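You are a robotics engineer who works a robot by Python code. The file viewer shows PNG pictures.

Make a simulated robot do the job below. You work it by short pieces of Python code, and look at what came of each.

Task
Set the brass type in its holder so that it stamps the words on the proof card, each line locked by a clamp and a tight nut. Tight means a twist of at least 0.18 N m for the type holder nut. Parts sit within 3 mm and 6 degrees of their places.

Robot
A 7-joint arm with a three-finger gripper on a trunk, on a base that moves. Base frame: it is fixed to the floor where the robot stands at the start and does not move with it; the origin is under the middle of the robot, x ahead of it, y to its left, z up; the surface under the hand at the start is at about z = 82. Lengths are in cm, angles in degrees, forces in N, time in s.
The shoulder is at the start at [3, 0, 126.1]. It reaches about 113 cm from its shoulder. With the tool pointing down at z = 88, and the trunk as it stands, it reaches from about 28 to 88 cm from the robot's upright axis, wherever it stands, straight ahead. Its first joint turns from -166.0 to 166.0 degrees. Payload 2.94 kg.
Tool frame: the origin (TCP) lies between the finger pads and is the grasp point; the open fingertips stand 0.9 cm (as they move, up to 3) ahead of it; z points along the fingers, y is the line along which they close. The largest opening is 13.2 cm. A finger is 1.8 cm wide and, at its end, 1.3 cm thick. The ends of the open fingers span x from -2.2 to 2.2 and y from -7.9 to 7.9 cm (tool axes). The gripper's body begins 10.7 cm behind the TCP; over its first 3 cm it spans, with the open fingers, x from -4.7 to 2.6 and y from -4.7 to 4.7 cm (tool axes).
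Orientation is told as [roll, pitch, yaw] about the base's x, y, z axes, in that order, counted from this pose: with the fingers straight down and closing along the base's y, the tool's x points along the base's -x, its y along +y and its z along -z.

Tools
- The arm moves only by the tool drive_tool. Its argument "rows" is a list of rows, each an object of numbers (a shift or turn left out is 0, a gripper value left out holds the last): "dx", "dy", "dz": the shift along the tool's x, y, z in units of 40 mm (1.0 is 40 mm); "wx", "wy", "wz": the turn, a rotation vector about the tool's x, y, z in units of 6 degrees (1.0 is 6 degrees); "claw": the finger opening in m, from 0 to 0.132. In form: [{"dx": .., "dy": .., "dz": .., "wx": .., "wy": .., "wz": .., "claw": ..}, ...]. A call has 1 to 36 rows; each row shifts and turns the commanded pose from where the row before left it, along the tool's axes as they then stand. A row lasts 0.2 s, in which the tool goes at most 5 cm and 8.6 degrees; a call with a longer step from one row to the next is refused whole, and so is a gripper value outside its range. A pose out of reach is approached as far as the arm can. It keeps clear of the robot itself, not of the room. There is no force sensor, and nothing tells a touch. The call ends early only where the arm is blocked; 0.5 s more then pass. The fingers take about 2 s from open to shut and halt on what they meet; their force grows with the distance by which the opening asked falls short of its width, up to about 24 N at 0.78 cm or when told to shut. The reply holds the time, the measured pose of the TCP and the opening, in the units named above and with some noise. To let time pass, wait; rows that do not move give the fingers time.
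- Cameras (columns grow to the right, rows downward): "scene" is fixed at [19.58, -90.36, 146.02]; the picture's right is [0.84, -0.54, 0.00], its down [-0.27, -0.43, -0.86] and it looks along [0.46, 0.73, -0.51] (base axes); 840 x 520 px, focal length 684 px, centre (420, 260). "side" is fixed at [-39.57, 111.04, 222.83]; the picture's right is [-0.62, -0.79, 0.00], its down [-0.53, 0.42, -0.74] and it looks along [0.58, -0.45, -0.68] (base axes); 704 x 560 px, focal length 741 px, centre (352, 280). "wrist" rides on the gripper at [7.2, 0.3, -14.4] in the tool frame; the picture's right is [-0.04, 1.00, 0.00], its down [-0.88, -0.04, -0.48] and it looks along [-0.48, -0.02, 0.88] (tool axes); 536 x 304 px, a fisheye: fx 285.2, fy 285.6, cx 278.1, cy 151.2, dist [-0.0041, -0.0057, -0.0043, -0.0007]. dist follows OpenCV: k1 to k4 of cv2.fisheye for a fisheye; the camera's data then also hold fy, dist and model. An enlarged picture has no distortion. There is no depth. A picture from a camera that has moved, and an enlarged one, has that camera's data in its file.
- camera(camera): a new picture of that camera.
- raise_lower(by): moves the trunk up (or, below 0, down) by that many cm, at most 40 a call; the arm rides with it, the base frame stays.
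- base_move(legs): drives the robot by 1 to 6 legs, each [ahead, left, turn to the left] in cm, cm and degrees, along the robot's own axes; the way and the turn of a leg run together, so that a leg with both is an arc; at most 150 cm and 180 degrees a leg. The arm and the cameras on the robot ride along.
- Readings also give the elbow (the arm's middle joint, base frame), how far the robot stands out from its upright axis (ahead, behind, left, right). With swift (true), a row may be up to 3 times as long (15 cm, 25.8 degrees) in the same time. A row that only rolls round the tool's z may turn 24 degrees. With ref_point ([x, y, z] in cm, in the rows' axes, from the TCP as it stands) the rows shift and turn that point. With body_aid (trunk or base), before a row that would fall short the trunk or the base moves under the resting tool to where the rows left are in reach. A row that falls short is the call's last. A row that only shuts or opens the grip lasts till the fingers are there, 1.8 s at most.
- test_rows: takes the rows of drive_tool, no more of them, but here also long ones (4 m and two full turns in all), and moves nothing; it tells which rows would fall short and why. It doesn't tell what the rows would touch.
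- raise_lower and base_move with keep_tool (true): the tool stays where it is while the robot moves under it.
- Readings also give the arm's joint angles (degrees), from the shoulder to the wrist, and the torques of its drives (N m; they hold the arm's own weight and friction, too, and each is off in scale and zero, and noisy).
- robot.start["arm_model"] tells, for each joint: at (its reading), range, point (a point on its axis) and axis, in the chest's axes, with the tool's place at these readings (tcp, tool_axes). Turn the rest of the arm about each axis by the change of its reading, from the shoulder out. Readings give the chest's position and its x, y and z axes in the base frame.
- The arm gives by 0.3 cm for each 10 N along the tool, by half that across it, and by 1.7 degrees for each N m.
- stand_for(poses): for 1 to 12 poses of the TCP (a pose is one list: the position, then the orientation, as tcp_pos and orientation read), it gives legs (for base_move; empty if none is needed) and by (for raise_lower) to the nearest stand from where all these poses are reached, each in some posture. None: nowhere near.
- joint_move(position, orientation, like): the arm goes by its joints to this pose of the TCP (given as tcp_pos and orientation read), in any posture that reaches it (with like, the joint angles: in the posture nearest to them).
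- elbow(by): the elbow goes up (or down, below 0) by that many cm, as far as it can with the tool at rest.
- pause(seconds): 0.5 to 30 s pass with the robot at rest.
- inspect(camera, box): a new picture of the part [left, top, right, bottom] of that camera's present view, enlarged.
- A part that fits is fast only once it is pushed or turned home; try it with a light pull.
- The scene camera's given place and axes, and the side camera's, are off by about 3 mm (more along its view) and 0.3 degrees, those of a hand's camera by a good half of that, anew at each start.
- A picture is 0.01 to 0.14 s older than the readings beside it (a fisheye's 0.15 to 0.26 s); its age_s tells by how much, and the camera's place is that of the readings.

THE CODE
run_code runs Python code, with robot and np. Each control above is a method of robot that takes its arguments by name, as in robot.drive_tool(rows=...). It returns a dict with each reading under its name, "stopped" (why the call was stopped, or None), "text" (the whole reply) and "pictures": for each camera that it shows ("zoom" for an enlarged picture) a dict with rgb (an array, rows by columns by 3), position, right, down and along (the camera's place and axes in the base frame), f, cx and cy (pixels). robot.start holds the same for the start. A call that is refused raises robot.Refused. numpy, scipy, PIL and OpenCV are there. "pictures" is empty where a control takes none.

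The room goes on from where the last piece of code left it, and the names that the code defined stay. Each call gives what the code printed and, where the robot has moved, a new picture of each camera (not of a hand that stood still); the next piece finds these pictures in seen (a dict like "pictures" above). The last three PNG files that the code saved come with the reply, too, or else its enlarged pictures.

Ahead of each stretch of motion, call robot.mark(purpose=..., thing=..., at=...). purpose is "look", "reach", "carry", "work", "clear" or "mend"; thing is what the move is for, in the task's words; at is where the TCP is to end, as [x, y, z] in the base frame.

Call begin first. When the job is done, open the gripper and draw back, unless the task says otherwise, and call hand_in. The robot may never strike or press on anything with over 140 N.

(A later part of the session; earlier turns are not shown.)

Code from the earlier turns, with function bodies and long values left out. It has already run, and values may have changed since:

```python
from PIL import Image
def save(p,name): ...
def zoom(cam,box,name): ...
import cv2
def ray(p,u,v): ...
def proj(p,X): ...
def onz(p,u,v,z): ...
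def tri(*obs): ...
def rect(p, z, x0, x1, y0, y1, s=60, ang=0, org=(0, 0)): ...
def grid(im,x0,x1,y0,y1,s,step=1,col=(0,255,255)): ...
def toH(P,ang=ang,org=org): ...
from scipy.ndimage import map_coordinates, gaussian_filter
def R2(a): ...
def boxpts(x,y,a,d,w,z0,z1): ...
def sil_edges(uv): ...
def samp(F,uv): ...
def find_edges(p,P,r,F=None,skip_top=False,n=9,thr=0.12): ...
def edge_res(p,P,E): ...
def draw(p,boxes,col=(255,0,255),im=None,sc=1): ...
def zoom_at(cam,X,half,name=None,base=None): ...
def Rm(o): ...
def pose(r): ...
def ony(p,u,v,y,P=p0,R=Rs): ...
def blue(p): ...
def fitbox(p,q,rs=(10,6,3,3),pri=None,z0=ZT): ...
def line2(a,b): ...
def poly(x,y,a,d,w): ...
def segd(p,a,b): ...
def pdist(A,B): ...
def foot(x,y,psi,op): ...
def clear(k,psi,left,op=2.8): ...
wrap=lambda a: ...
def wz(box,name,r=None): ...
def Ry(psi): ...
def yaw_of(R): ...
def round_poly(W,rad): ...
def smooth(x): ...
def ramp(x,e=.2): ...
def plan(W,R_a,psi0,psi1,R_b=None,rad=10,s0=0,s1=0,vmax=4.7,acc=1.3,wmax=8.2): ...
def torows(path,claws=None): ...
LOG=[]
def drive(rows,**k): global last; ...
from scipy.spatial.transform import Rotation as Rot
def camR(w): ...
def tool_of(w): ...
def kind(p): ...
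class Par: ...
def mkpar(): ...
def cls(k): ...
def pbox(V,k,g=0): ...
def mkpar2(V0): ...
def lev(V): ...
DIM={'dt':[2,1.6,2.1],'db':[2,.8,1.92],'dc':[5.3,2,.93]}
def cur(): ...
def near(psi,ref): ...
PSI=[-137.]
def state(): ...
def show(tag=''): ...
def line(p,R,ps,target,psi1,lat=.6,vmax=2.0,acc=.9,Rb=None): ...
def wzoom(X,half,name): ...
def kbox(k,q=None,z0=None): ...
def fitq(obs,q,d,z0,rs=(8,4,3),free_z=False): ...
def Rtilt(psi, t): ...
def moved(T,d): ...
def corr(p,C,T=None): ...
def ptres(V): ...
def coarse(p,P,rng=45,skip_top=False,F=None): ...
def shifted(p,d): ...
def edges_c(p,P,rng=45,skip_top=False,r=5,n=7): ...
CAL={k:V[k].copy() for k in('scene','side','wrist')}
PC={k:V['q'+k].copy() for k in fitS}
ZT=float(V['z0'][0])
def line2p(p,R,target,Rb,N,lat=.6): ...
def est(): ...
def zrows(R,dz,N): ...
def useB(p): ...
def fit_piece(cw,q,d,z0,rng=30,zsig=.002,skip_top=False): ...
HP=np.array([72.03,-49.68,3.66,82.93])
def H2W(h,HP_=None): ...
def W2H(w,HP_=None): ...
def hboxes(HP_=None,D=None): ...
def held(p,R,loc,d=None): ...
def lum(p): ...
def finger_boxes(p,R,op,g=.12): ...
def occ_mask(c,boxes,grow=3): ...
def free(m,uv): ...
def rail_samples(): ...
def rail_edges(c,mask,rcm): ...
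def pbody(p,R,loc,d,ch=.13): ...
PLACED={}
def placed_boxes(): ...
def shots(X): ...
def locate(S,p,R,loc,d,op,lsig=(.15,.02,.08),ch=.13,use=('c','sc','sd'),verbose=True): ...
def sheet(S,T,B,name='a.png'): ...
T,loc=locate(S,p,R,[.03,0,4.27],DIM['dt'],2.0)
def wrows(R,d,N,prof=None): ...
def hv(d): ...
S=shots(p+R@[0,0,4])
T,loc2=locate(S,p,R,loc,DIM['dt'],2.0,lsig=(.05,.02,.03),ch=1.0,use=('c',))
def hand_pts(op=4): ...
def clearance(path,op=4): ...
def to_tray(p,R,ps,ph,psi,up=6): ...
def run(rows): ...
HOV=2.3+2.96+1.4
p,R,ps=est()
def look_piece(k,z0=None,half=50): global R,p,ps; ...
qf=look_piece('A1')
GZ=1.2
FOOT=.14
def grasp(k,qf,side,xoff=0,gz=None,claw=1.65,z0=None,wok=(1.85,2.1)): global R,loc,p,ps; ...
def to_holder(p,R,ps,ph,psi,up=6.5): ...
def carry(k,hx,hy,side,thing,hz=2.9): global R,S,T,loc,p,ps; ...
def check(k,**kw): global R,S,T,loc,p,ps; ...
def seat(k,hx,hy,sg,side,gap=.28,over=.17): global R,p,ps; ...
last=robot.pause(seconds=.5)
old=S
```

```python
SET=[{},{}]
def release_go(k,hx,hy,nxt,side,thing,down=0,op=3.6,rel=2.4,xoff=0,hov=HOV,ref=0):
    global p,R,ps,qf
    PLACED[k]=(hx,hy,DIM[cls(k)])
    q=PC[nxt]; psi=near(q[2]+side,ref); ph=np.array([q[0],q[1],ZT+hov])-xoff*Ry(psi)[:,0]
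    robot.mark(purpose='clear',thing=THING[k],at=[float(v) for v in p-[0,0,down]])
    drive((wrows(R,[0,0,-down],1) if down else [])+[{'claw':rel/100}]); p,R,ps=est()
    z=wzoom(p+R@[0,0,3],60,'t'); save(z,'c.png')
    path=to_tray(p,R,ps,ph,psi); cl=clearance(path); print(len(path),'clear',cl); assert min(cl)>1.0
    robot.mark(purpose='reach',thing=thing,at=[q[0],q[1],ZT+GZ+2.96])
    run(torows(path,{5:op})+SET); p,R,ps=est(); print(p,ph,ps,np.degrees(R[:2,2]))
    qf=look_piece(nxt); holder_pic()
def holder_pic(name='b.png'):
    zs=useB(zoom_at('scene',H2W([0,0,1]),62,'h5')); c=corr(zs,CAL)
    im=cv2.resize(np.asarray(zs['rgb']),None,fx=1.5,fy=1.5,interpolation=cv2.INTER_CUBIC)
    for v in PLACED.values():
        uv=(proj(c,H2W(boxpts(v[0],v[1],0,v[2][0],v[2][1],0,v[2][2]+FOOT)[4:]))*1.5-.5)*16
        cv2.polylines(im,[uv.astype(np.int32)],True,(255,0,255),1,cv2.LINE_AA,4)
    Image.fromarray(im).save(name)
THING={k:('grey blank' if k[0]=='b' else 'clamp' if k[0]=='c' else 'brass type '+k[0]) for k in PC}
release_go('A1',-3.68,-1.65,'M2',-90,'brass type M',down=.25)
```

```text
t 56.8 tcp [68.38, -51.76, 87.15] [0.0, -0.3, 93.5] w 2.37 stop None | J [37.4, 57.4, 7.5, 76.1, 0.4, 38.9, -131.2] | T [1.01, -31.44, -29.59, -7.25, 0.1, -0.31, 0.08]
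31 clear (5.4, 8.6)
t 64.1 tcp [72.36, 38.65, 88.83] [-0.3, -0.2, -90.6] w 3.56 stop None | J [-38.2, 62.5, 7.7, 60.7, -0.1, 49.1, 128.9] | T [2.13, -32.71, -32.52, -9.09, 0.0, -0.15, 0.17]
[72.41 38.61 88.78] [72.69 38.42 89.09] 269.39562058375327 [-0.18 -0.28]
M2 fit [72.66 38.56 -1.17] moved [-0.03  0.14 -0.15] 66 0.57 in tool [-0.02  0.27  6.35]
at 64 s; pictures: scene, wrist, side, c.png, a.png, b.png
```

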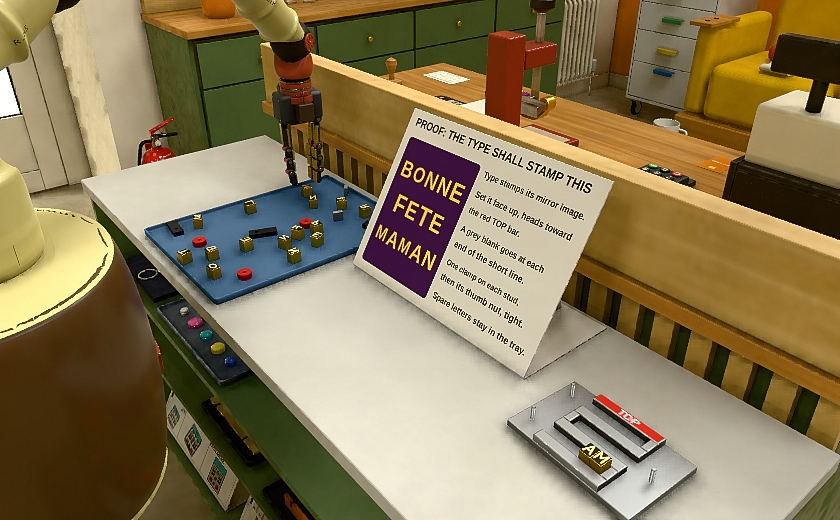

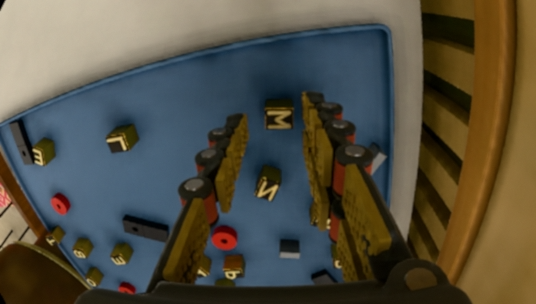

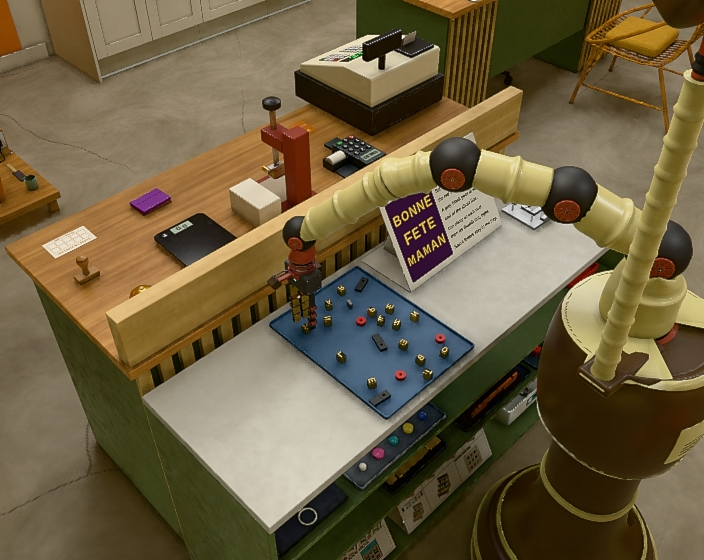

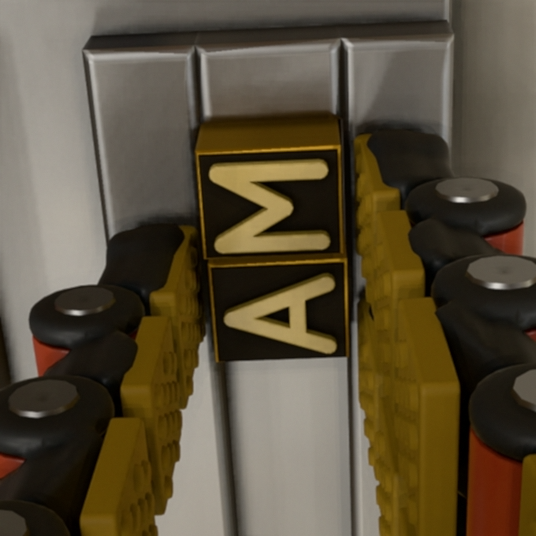

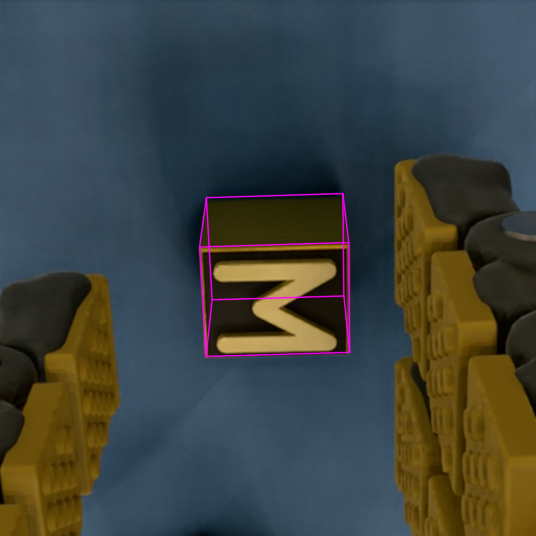

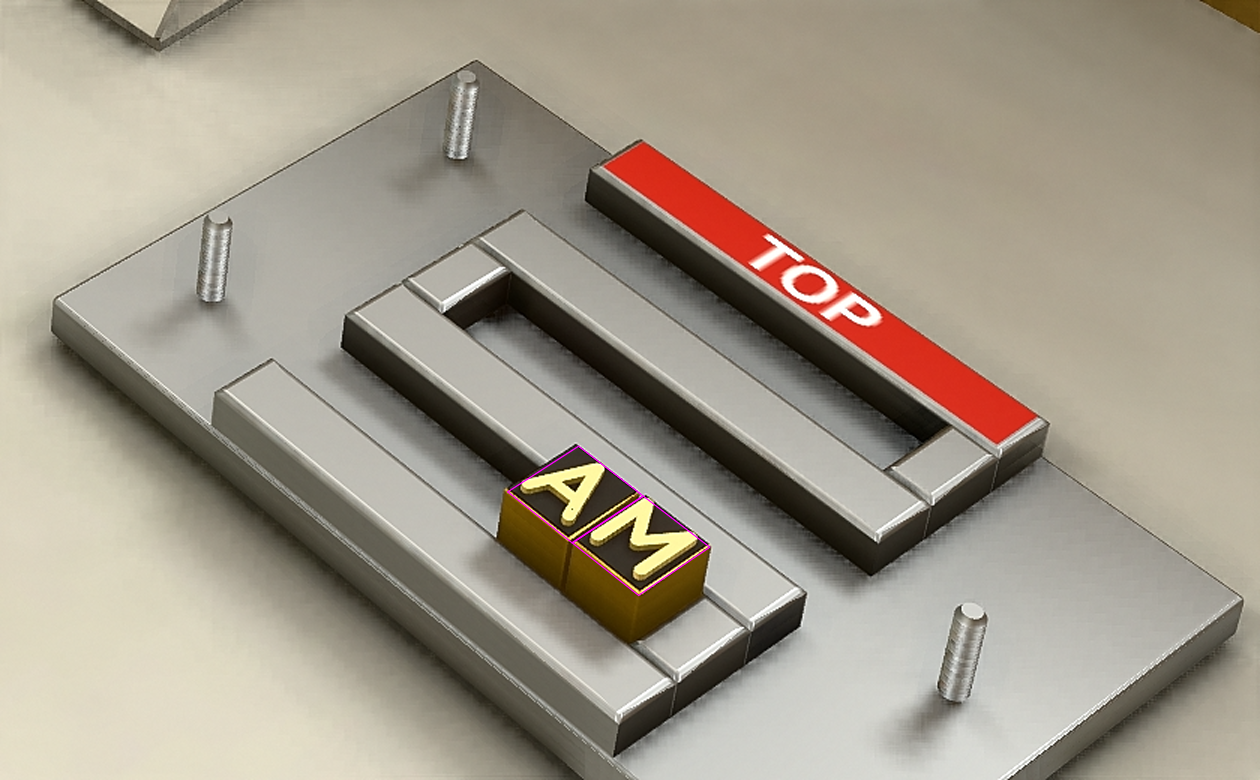

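```python
def est():
    p,R=cur(); pr,Rr=pose(last); Rm_=Rot.from_matrix([R,Rr]).mean().as_matrix(); J=last['joint angles']
    PSI[0]=near(yaw_of(Rm_),-J[0]-J[6]-J[4]*np.cos(np.radians(J[5]))); return .4*p+.6*pr,Rm_,PSI[0]
p,R,ps=est(); print(ps)
def grasp(k,qf,side,xoff=0,gz=None,claw=1.65,z0=None,wok=(1.85,2.1)):
    global p,R,ps,loc,ZG
    z0=ZT if z0 is None else z0; gz=GZ if gz is None else gz
    Rg=Ry(near(qf[2]+side,ps)); tgt=np.array([qf[0],qf[1],z0+gz+2.96])-xoff*Rg[:,0]
    drive(torows(line2p(p,R,tgt,Rg,5))+[{}]); p,R,ps=est(); print('at',p,'aim',tgt); za=p[2]
    PC[k]=qf[:3].copy(); q2=look_piece(k,z0); loc=R.T@(np.array([q2[0],q2[1],z0])-p)
    assert abs(loc[0]-xoff)<.25 and abs(loc[1])<.45 and abs(p[2]-tgt[2])<.3, 'not closing'
    drive([{'claw':claw/100}]); p,R,ps=est(); loc[1]=0; ZG=(za+p[2])/2; loc[2]=ZG-z0
    assert wok[0]<last['gripper_width']<wok[1], 'width'
    z=wzoom(p+R@[0,0,3],50,'t'); im=draw(corr(z,CAL,(p,R)),[pbody(p,R,loc,DIM[cls(k)])])
    Image.fromarray(np.hstack([np.array(Image.open('a.png')),im])).save('a.png')
def carry(k,hx,hy,side,thing=None,hz=3.0):
    global p,R,ps,T,loc,S
    psi=HP[2]+side; ph=H2W([hx,hy,hz])-Ry(psi)@loc-[.15,.05,0]
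    path=to_holder(p,R,ps,ph,psi); cl=clearance(path,2); print(len(path),'clear',cl); assert min(cl)>1.2
    robot.mark(purpose='carry',thing=THING[k],at=[float(v) for v in ph-[0,0,hz-FOOT]])
    run(torows(path)+[{}]); return check(k)
def seat(k,hx,hy,sg,side,gap=.26,over=.15,dz=.62):
    global p,R,ps
    f0=W2H(T[0]+T[1]@loc); bias=.03*(1 if side<0 else -1)
    Rg=Ry(near(HP[2]+side,ps)); tgt=H2W([hx+bias,hy-sg*gap,FOOT])-Rg@loc
    dv=T[0][2]-tgt[2]; dr=p[2]-(ZG+dz); print('way down: pictures %.2f readings %.2f'%(dv,dr)); tgt[2]=T[0][2]-(.35*dv+.65*dr)+.05
    rows=torows(line2p(T[0],T[1],tgt,Rg,6,lat=.4))+wrows(Rg,hv([0,sg*(gap+over),-.06]),2)+[{}]
    drive(rows); f=check(k,lsig=(.06,.02,.04),ch=1.0,use=('c',)); return f
grasp('M2',qf,-90)
f=carry('M2',-3.68,-.05+.26,-90)
```

```text
-90.60437941624673
t 65.4 tcp [72.64, 38.5, 86.59] [-0.1, 0.0, -91.2] w 3.56 stop None | J [-38.0, 64.3, 8.1, 59.5, 0.1, 47.7, 129.0] | T [0.48, -33.16, -32.38, -9.08, 0.07, -0.35, 0.1]
at [72.7  38.46 86.59] aim [72.66 38.56 86.59]
M2 fit [72.72 38.57 -1.49] moved [ 0.05  0.01 -0.32] 66 0.26 in tool [0.11 0.01 4.16]
t 67.0 tcp [72.67, 38.53, 86.54] [0.0, 0.2, -91.0] w 2.01 stop None | J [-37.9, 64.2, 8.2, 59.7, 0.3, 47.3, 128.8] | T [-1.11, -33.09, -31.9, -7.98, 0.01, -0.14, 0.14]
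27 clear (5.7, 8.7)
t 73.4 tcp [67.55, -49.85, 90.27] [0.0, -0.1, -86.5] w 2.01 stop None | J [36.4, 47.6, 18.0, 74.5, -0.1, 39.5, 50.2] | T [0.41, -29.83, -31.44, -8.27, 0.05, -0.11, 0.1]
hand corr [ 0.12  0.03 -0.06 -0.   -0.01  0.02] loc [ 0.11 -0.01  4.15] {'m': (61, 1.0), 'l': (12, 0.3), 'r': (61, 1.1), 'pc': (15, 0.3), 'psc': (13, 1.5), 'psd': (5, 0.7)}
foot in holder [-4.33  0.2   3.16] yaw err -0.1632922667808998 tilt [ 0.08 -0.14]
at 73 s; pictures: scene, wrist, side, a.png, b.png
```

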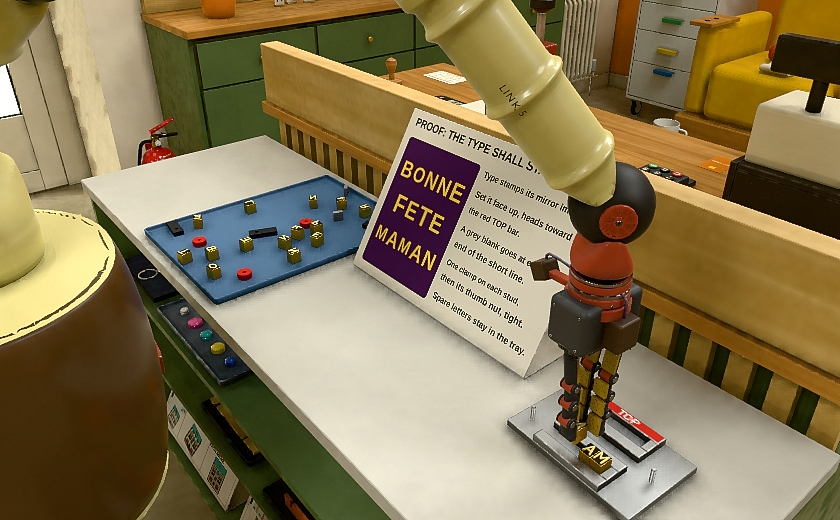

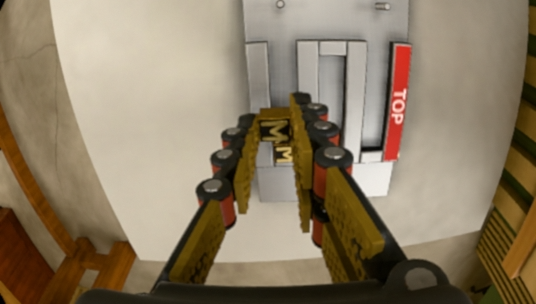

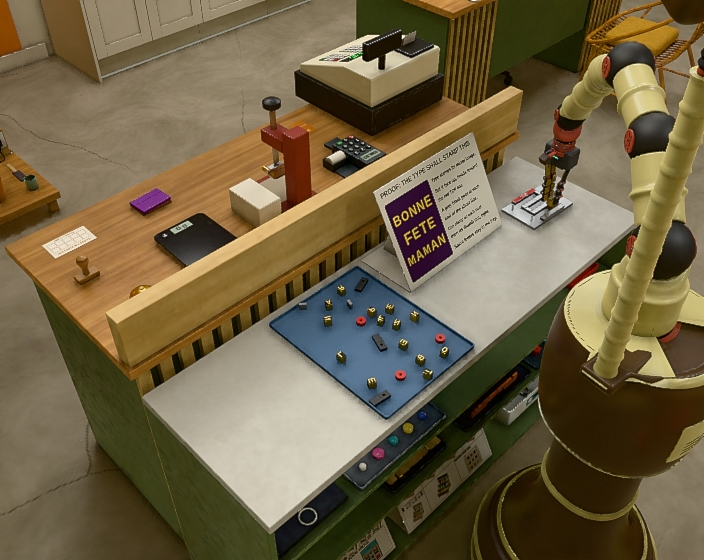

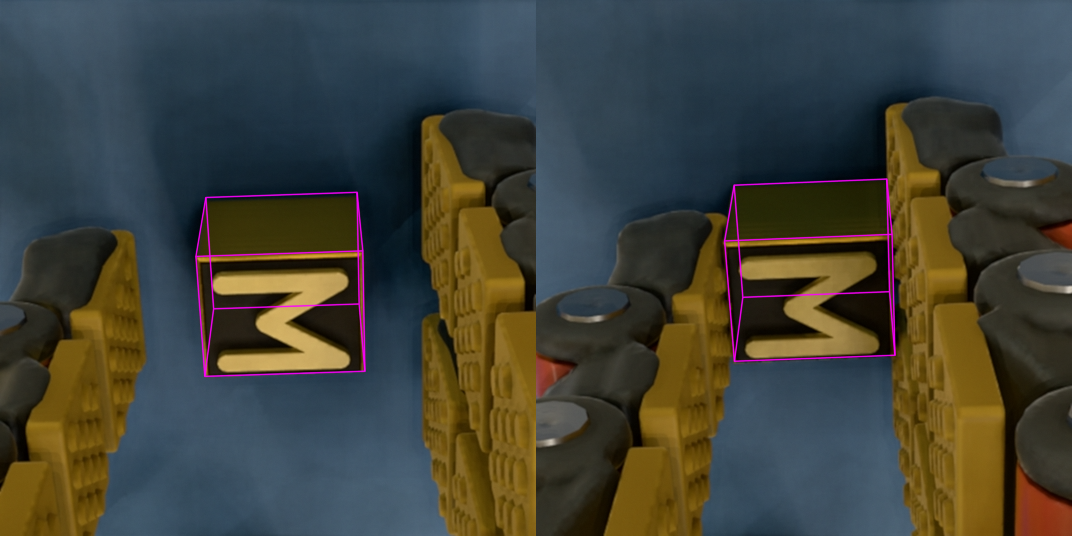

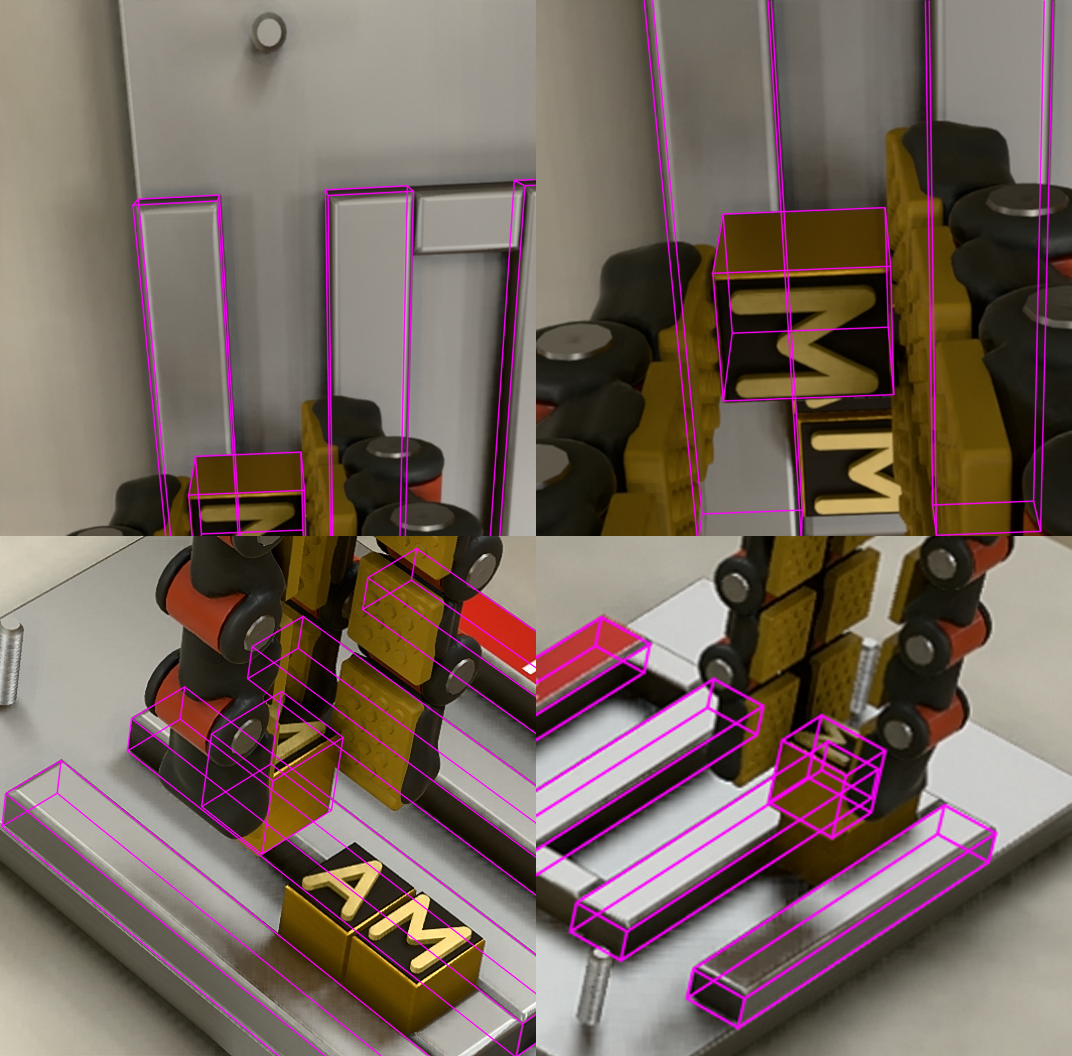

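```python
RC=[Rot.from_rotvec([0,0,np.radians(-.15)]).as_matrix()@R]
def drive(rows,**k):
    global last
    pa=np.array(last['tcp_pos']); Rc=RC[0].copy(); d=np.zeros(3)
    r=robot.drive_tool(rows=rows,**k); last=r; LOG.append(r)
    for w in rows:
        d+=Rc@np.array([w.get(a,0) for a in('dx','dy','dz')])*4; Rc=Rc@Rot.from_rotvec(np.radians(6*np.array([w.get(a,0) for a in('wx','wy','wz')]))).as_matrix()
    dm=np.array(r['tcp_pos'])-pa; Rr=Rm(r['orientation'])
    if r['stopped']: Rc=Rr
    else:
        e=Rot.from_matrix(Rr@Rc.T).as_rotvec()*.12
        if np.linalg.norm(d)>40: u=d/np.linalg.norm(d); e=u*(u@e)*2+.6*np.cross(d,dm)/(d@d)
        Rc=Rot.from_rotvec(e).as_matrix()@Rc
    RC[0]=Rc
    print('t',r['time_s'],'tcp',r['tcp_pos'],r['orientation'],'w',r['gripper_width'],'stop',r['stopped'],'miss',dm-d,'| J',r['joint angles'],'| T',r['joint torques'])
    return r
_plan,_line2p=plan,line2p
def plan(W,R_a,psi0,psi1,**k): return _plan(W,RC[0],psi0,psi1,**k)
def line2p(p,R,target,Rb,N,lat=.6): return _line2p(p,RC[0],target,Rb,N,lat)
f=seat('M2',-3.68,-.05,-1,-90)
```

```text
way down: pictures 3.02 readings 3.11
t 75.3 tcp [68.36, -50.07, 87.26] [-0.1, 0.2, -86.6] w 2.01 stop None miss [0.1  0.15 0.08] | J [36.3, 51.6, 18.0, 71.3, 0.2, 39.0, 50.2] | T [4.25, -30.89, -32.74, -9.72, -0.82, -1.31, 0.06]
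hand corr [ 0.08  0.17 -0.09  0.    0.    0.02] loc [ 0.11 -0.01  4.15] {'m': (48, 1.1), 'l': (15, 0.6), 'r': (54, 0.7), 'pc': (1, 2.5)}
foot in holder [-3.63  0.14  0.11] yaw err -0.21843551854109933 tilt [-0.09  0.15]
at 75 s; pictures: scene, wrist, side, b.png
```

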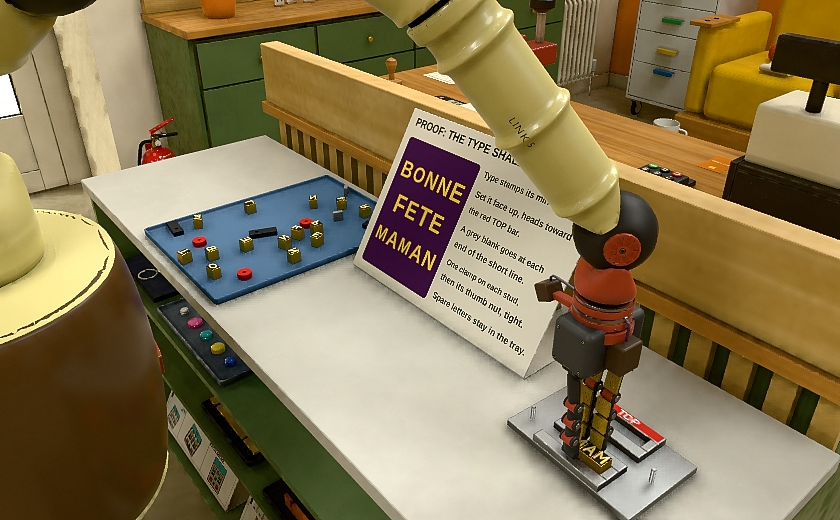

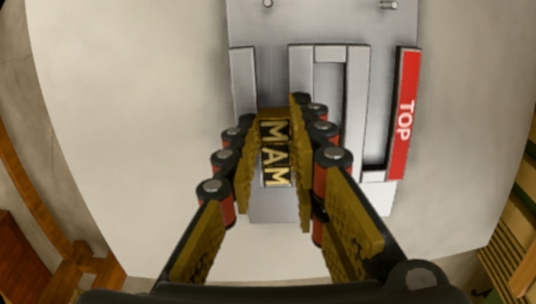

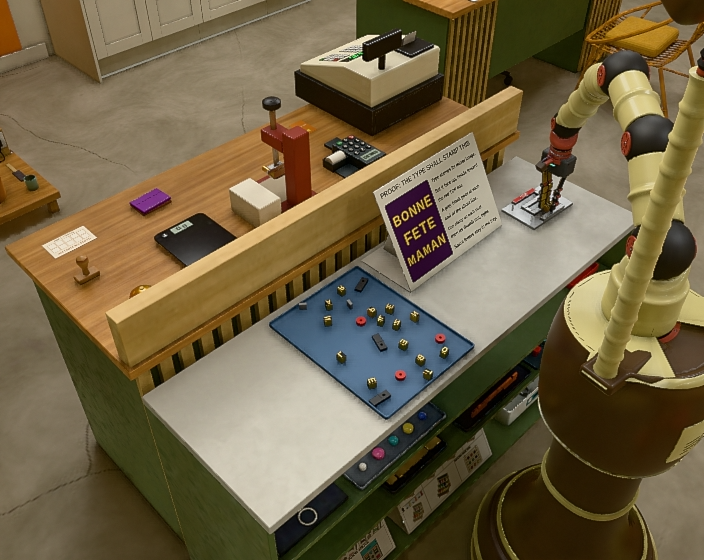

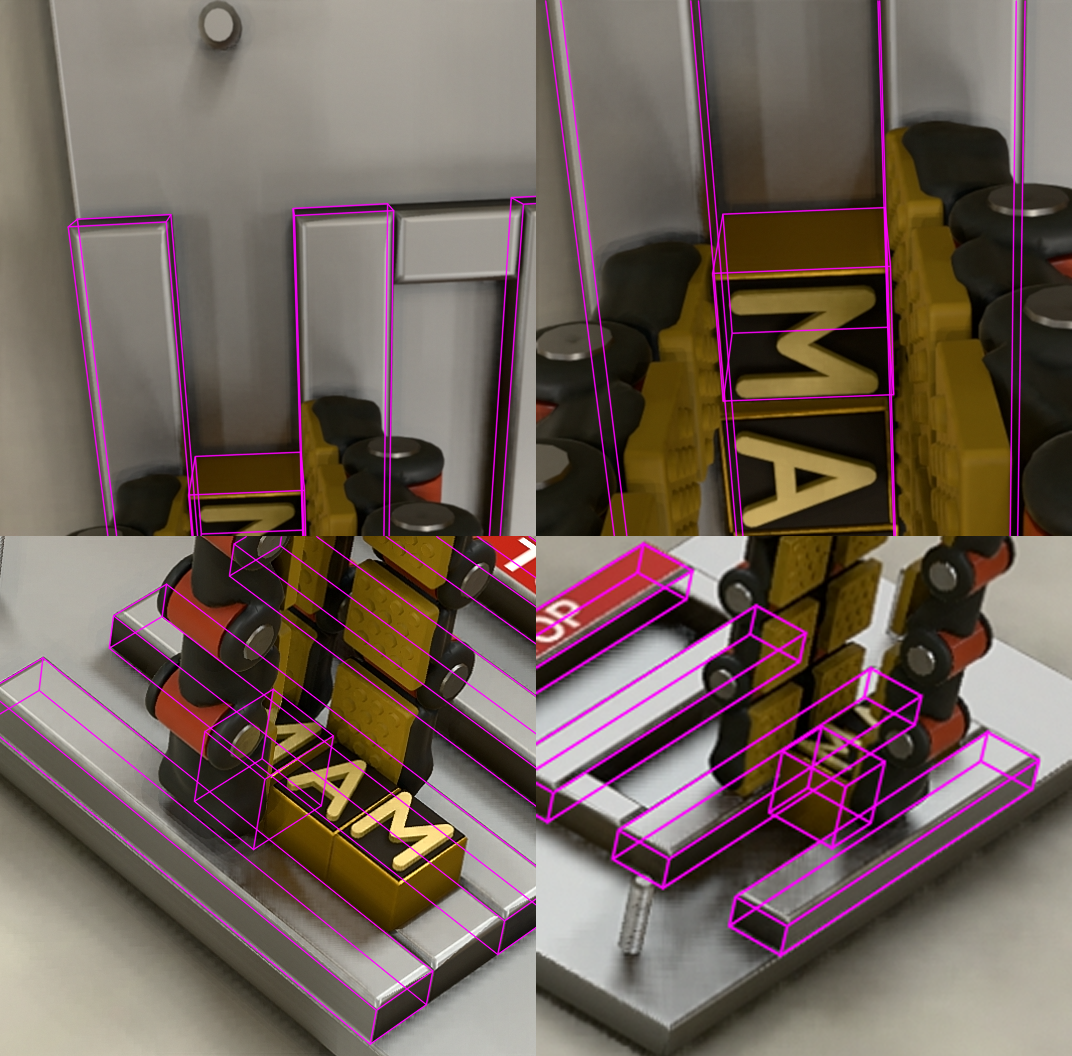

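```python
release_go('M2',-3.68,-.05,'A2',-90,'brass type A',xoff=-.15)
```

```text
t 76.1 tcp [68.35, -50.12, 87.14] [-0.3, 0.5, -86.7] w 2.37 stop None miss [-0.01 -0.05 -0.12] | J [36.3, 52.0, 17.8, 70.9, 0.4, 39.6, 50.0] | T [5.44, -29.6, -30.86, -8.62, -1.12, -1.58, 0.05]
28 clear (4.1, 6.0)
t 82.9 tcp [76.07, 28.41, 88.99] [-0.3, 0.1, 69.6] w 3.58 stop None miss [-0.07 -0.08 -0.04] | J [-30.3, 54.6, 16.8, 62.6, -0.3, 45.5, -39.1] | T [0.64, -31.69, -32.31, -7.91, 0.14, -0.16, 0.1]
[76.04 28.37 89.02] [76.13 28.51 89.09] 69.695821505869 [ 0.16 -0.21]
A2 fit [ 76.14  28.45 159.65] moved [-0.04 -0.21 -0.09] 66 0.38 in tool [-0.13 -0.04  6.59]
at 83 s; pictures: scene, wrist, side, c.png, a.png, b.png
```

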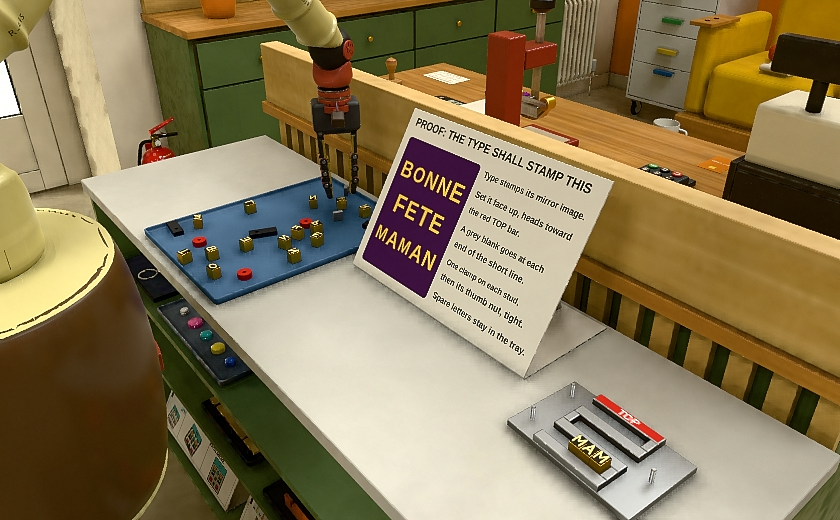

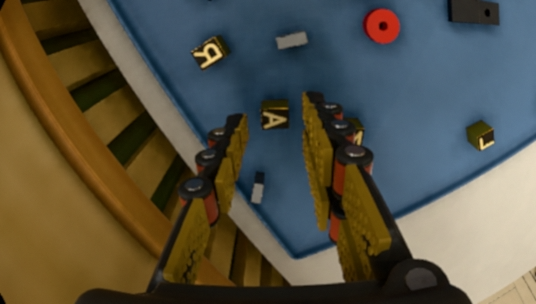

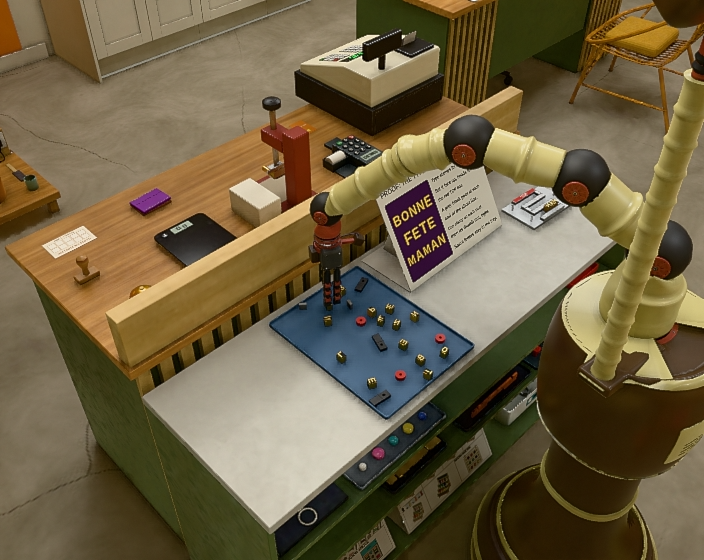

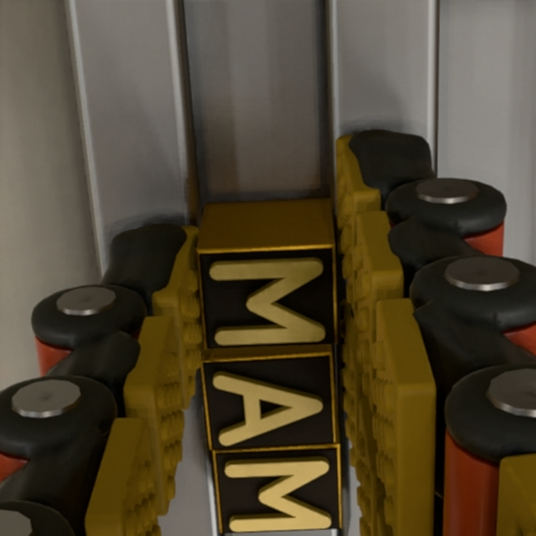

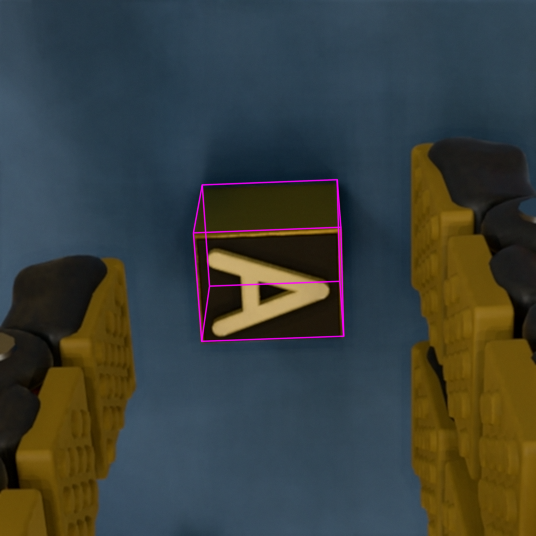

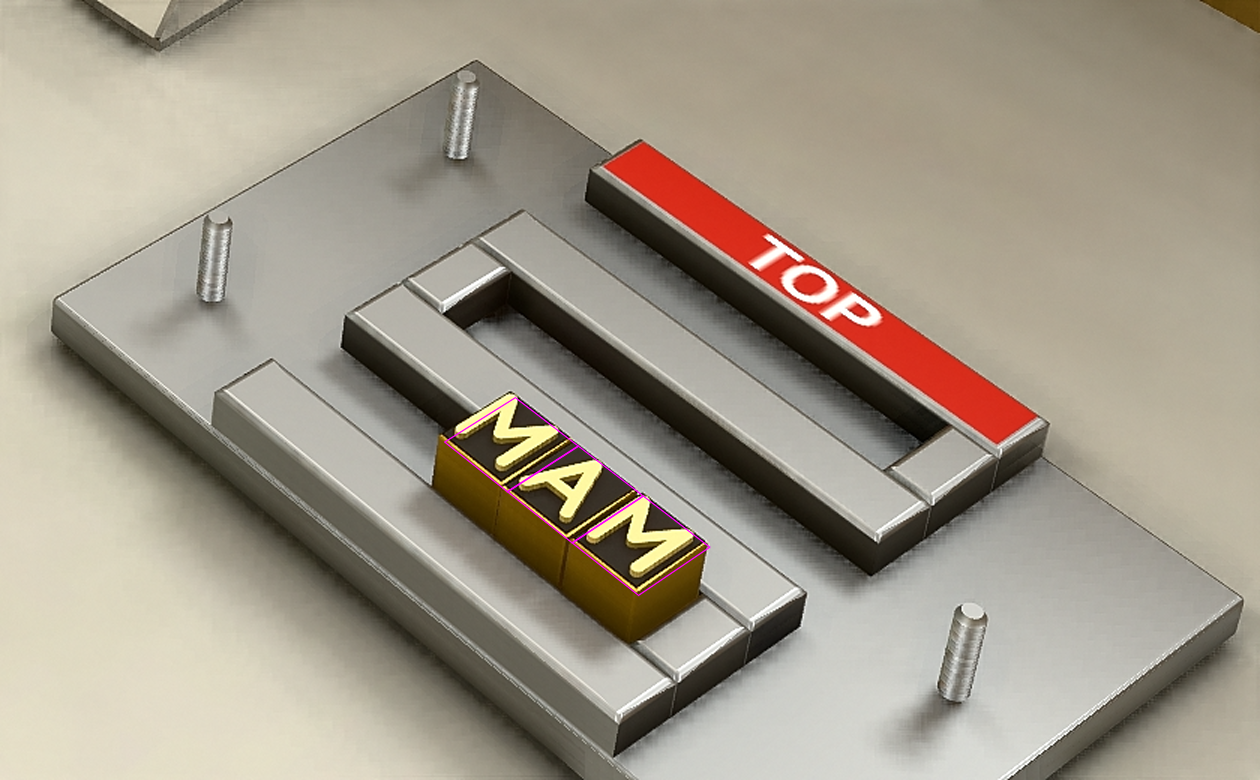

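```python
def top_view(name='c.png',z=2.2,s=70):
    zs=zoom_at('scene',H2W([0,0,1.5]),52,'h5'); c=corr(zs,CAL)
    im=rect(c,HP[3]+z,-5.5,5.5,-6,6,s=s,ang=HP[2],org=HP[:2]); im2=grid(im,-5.5,5.5,-6,6,s,1)
    for hx in(-3.68,0,3.68):
        for hy in np.arange(-4.05,4,.8)*(-1 if hx==0 else 1):
            r,cc=int((5.5-hx-1.0)*s),int((6-hy)*s); cv2.line(im2,(cc,r-12),(cc,r-2),(255,0,255),1); r=int((5.5-hx+1.0)*s); cv2.line(im2,(cc,r+2),(cc,r+12),(255,0,255),1)
    Image.fromarray(im2).save(name); return im
def line_end(hx,sg,guess,z=2.2):
    """place (hy) of the open end of a line, from the scene picture"""
    c=corr('h5',CAL); F=gaussian_filter(np.asarray(c['rgb']).astype(float)[...,2],.7); ys=guess+np.arange(-.5,.5,.01); out=[]
    for dx in np.linspace(-.85,.85,13):
        v=samp(F,proj(c,H2W([[hx+dx,y,z] for y in ys]))); g=-sg*(v[6:]-v[:-6]); 
        cand=np.where((g>25)&(np.minimum(v[6:],v[:-6])<50))[0]
        if len(cand):
            j=cand[-1] if sg<0 else cand[0]; w=slice(max(j-8,0),j+8); out.append(ys[3:-3][w][g[w].argmax()])
    return np.round(out,2)
top_view(); print(line_end(-3.68,-1,.85))
grasp('A2',qf,-90,xoff=-.15)
f=carry('A2',-3.68,1.55+.12+.26,-90)
```

```text
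[0.94 0.66 0.7  0.67 0.67 0.67 0.66 0.67 0.66 0.44 0.51 0.6 ]
t 84.2 tcp [76.06, 28.27, 86.7] [-0.2, 0.2, 69.6] w 3.58 stop None miss [-0.06 -0.08  0.14] | J [-30.3, 56.9, 17.1, 61.2, -0.4, 44.3, -39.1] | T [-0.07, -31.9, -31.5, -8.31, 0.04, -0.19, 0.1]
at [76.06 28.32 86.67] aim [76.09 28.31 86.59]
A2 fit [ 76.07  28.56 159.51] moved [-0.07  0.11 -0.13] 65 0.32 in tool [-0.24  0.08  4.24]
t 85.6 tcp [76.05, 28.38, 86.68] [-0.3, -0.2, 69.6] w 2.01 stop None miss [-0.01  0.11 -0.02] | J [-30.2, 56.6, 17.3, 61.6, -0.1, 43.8, -39.4] | T [1.13, -30.86, -31.42, -8.59, -0.09, -0.13, 0.08]
28 clear (5.2, 6.2)
t 92.2 tcp [68.22, -47.69, 90.17] [0.1, -0.3, -86.0] w 2.01 stop None miss [ 0.13  0.06 -0.01] | J [34.7, 45.5, 21.3, 73.8, -0.1, 38.9, 51.4] | T [0.81, -29.56, -30.99, -7.83, 0.37, -0.26, 0.08]
hand corr [ 0.09 -0.08 -0.07 -0.02 -0.03 -0.03] loc [-0.26 -0.01  4.26] {'m': (34, 1.9), 'l': (9, 0.5), 'r': (41, 2.4), 'pc': (9, 0.2), 'psc': (18, 0.3), 'psd': (9, 1.3)}
foot in holder [-3.62  1.82  2.92] yaw err 0.3492428610905449 tilt [ 0.16 -0.3 ]
at 92 s; pictures: scene, wrist, side, c.png, a.png, b.png
```

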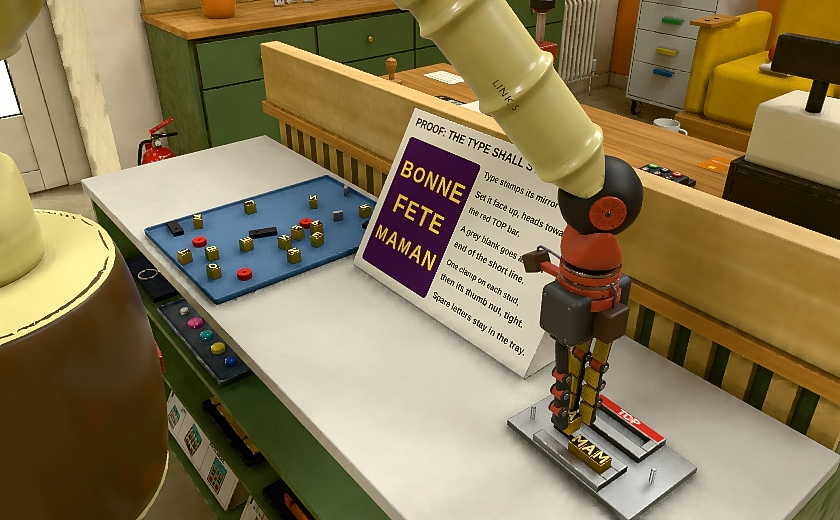

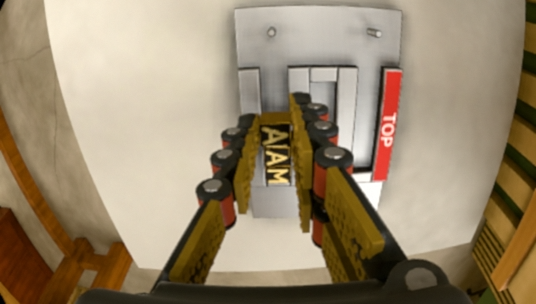

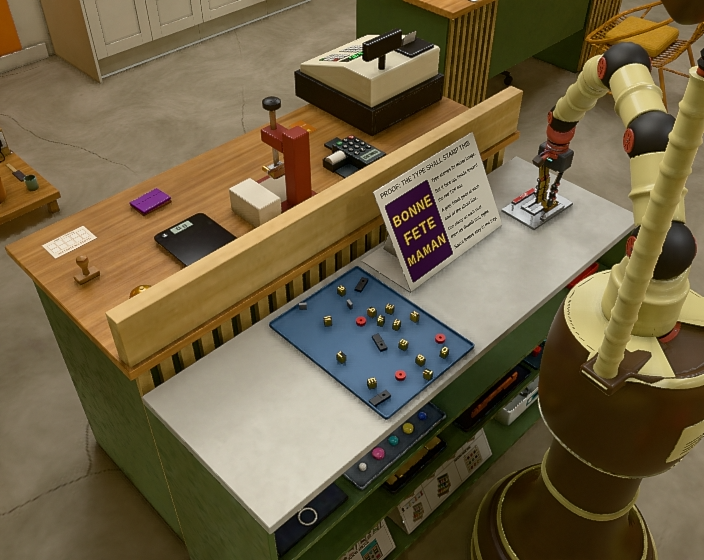

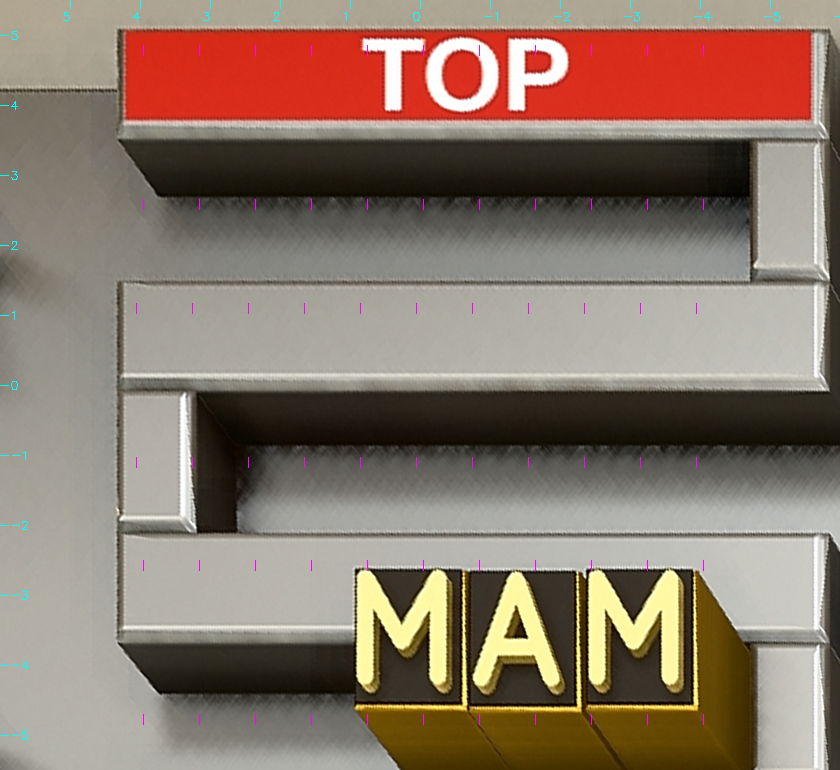

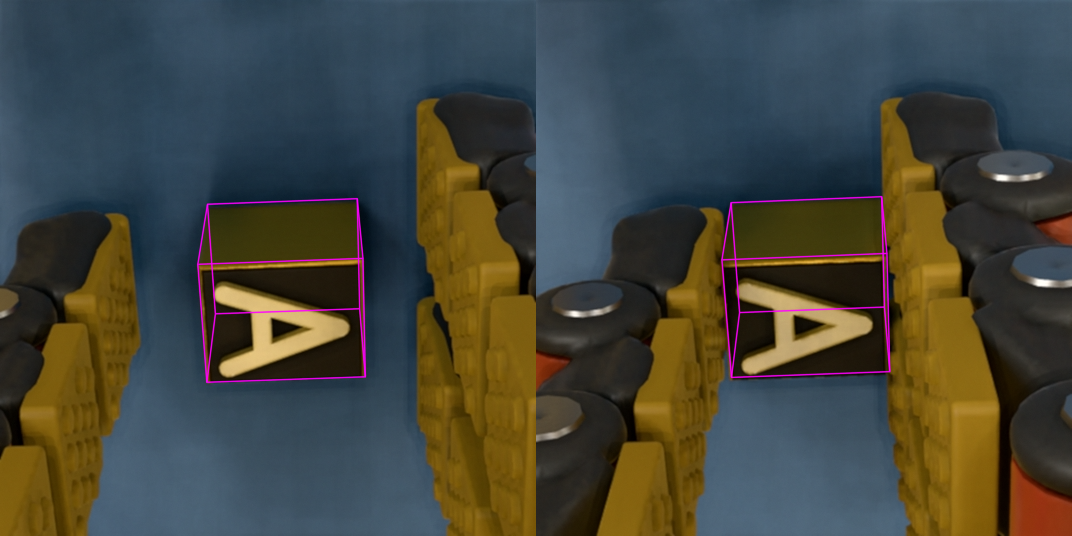

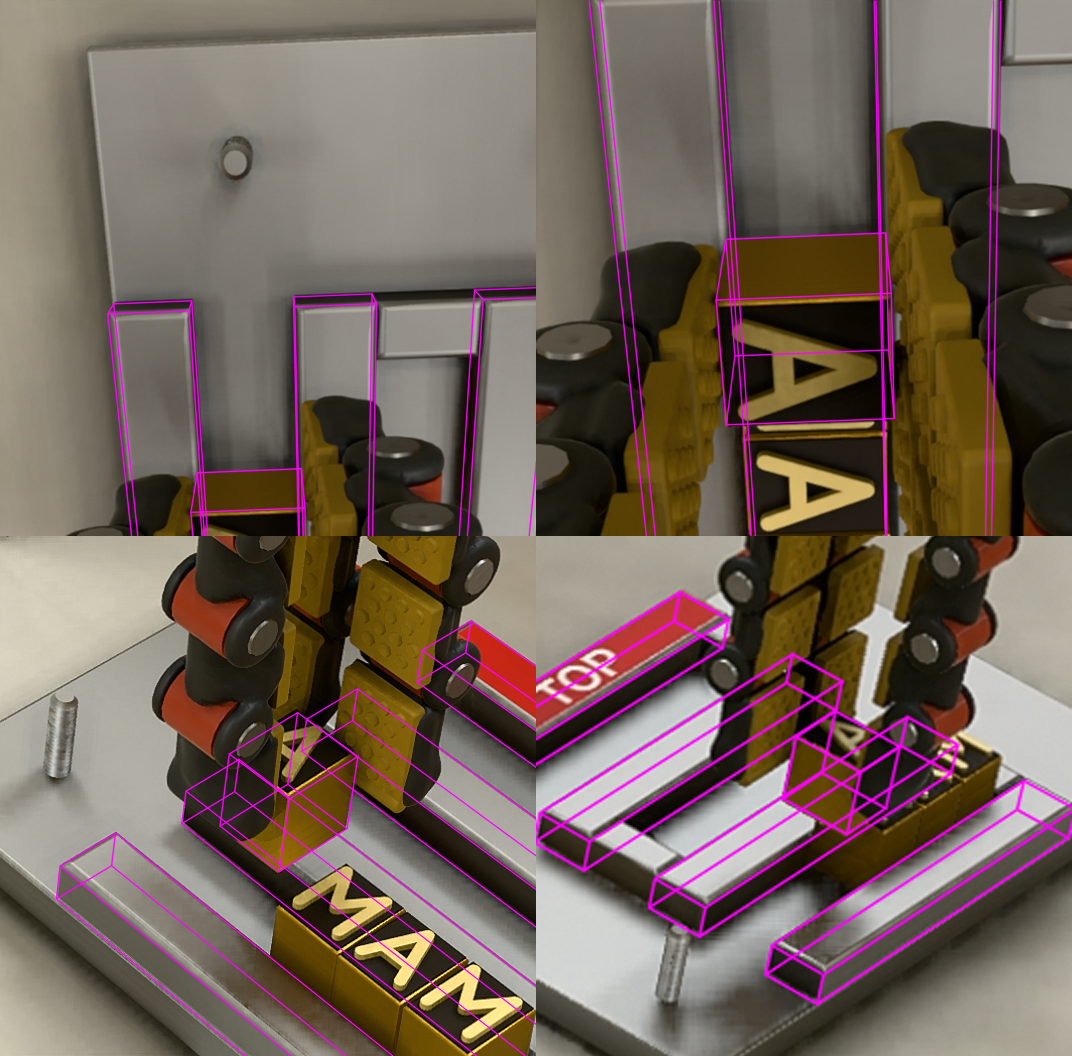

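```python
f=seat('A2',-3.70,1.55,-1,-90,gap=.42,over=.08)
```

```text
way down: pictures 2.78 readings 2.88
t 94.2 tcp [68.21, -48.14, 87.26] [-0.1, -0.1, -86.5] w 2.01 stop None miss [ 0.01 -0.07 -0.05] | J [34.9, 48.5, 21.7, 71.8, -0.1, 37.8, 51.7] | T [0.9, -30.05, -31.43, -8.11, 0.02, -0.91, 0.09]
hand corr [ 0.15  0.18 -0.05  0.   -0.    0.02] loc [-0.26 -0.01  4.26] {'m': (27, 0.6), 'l': (7, 0.6), 'r': (36, 0.5)}
foot in holder [-3.62  1.7   0.07] yaw err -0.12654280223625847 tilt [-0.11 -0.12]
at 94 s; pictures: scene, wrist, side, b.png
```

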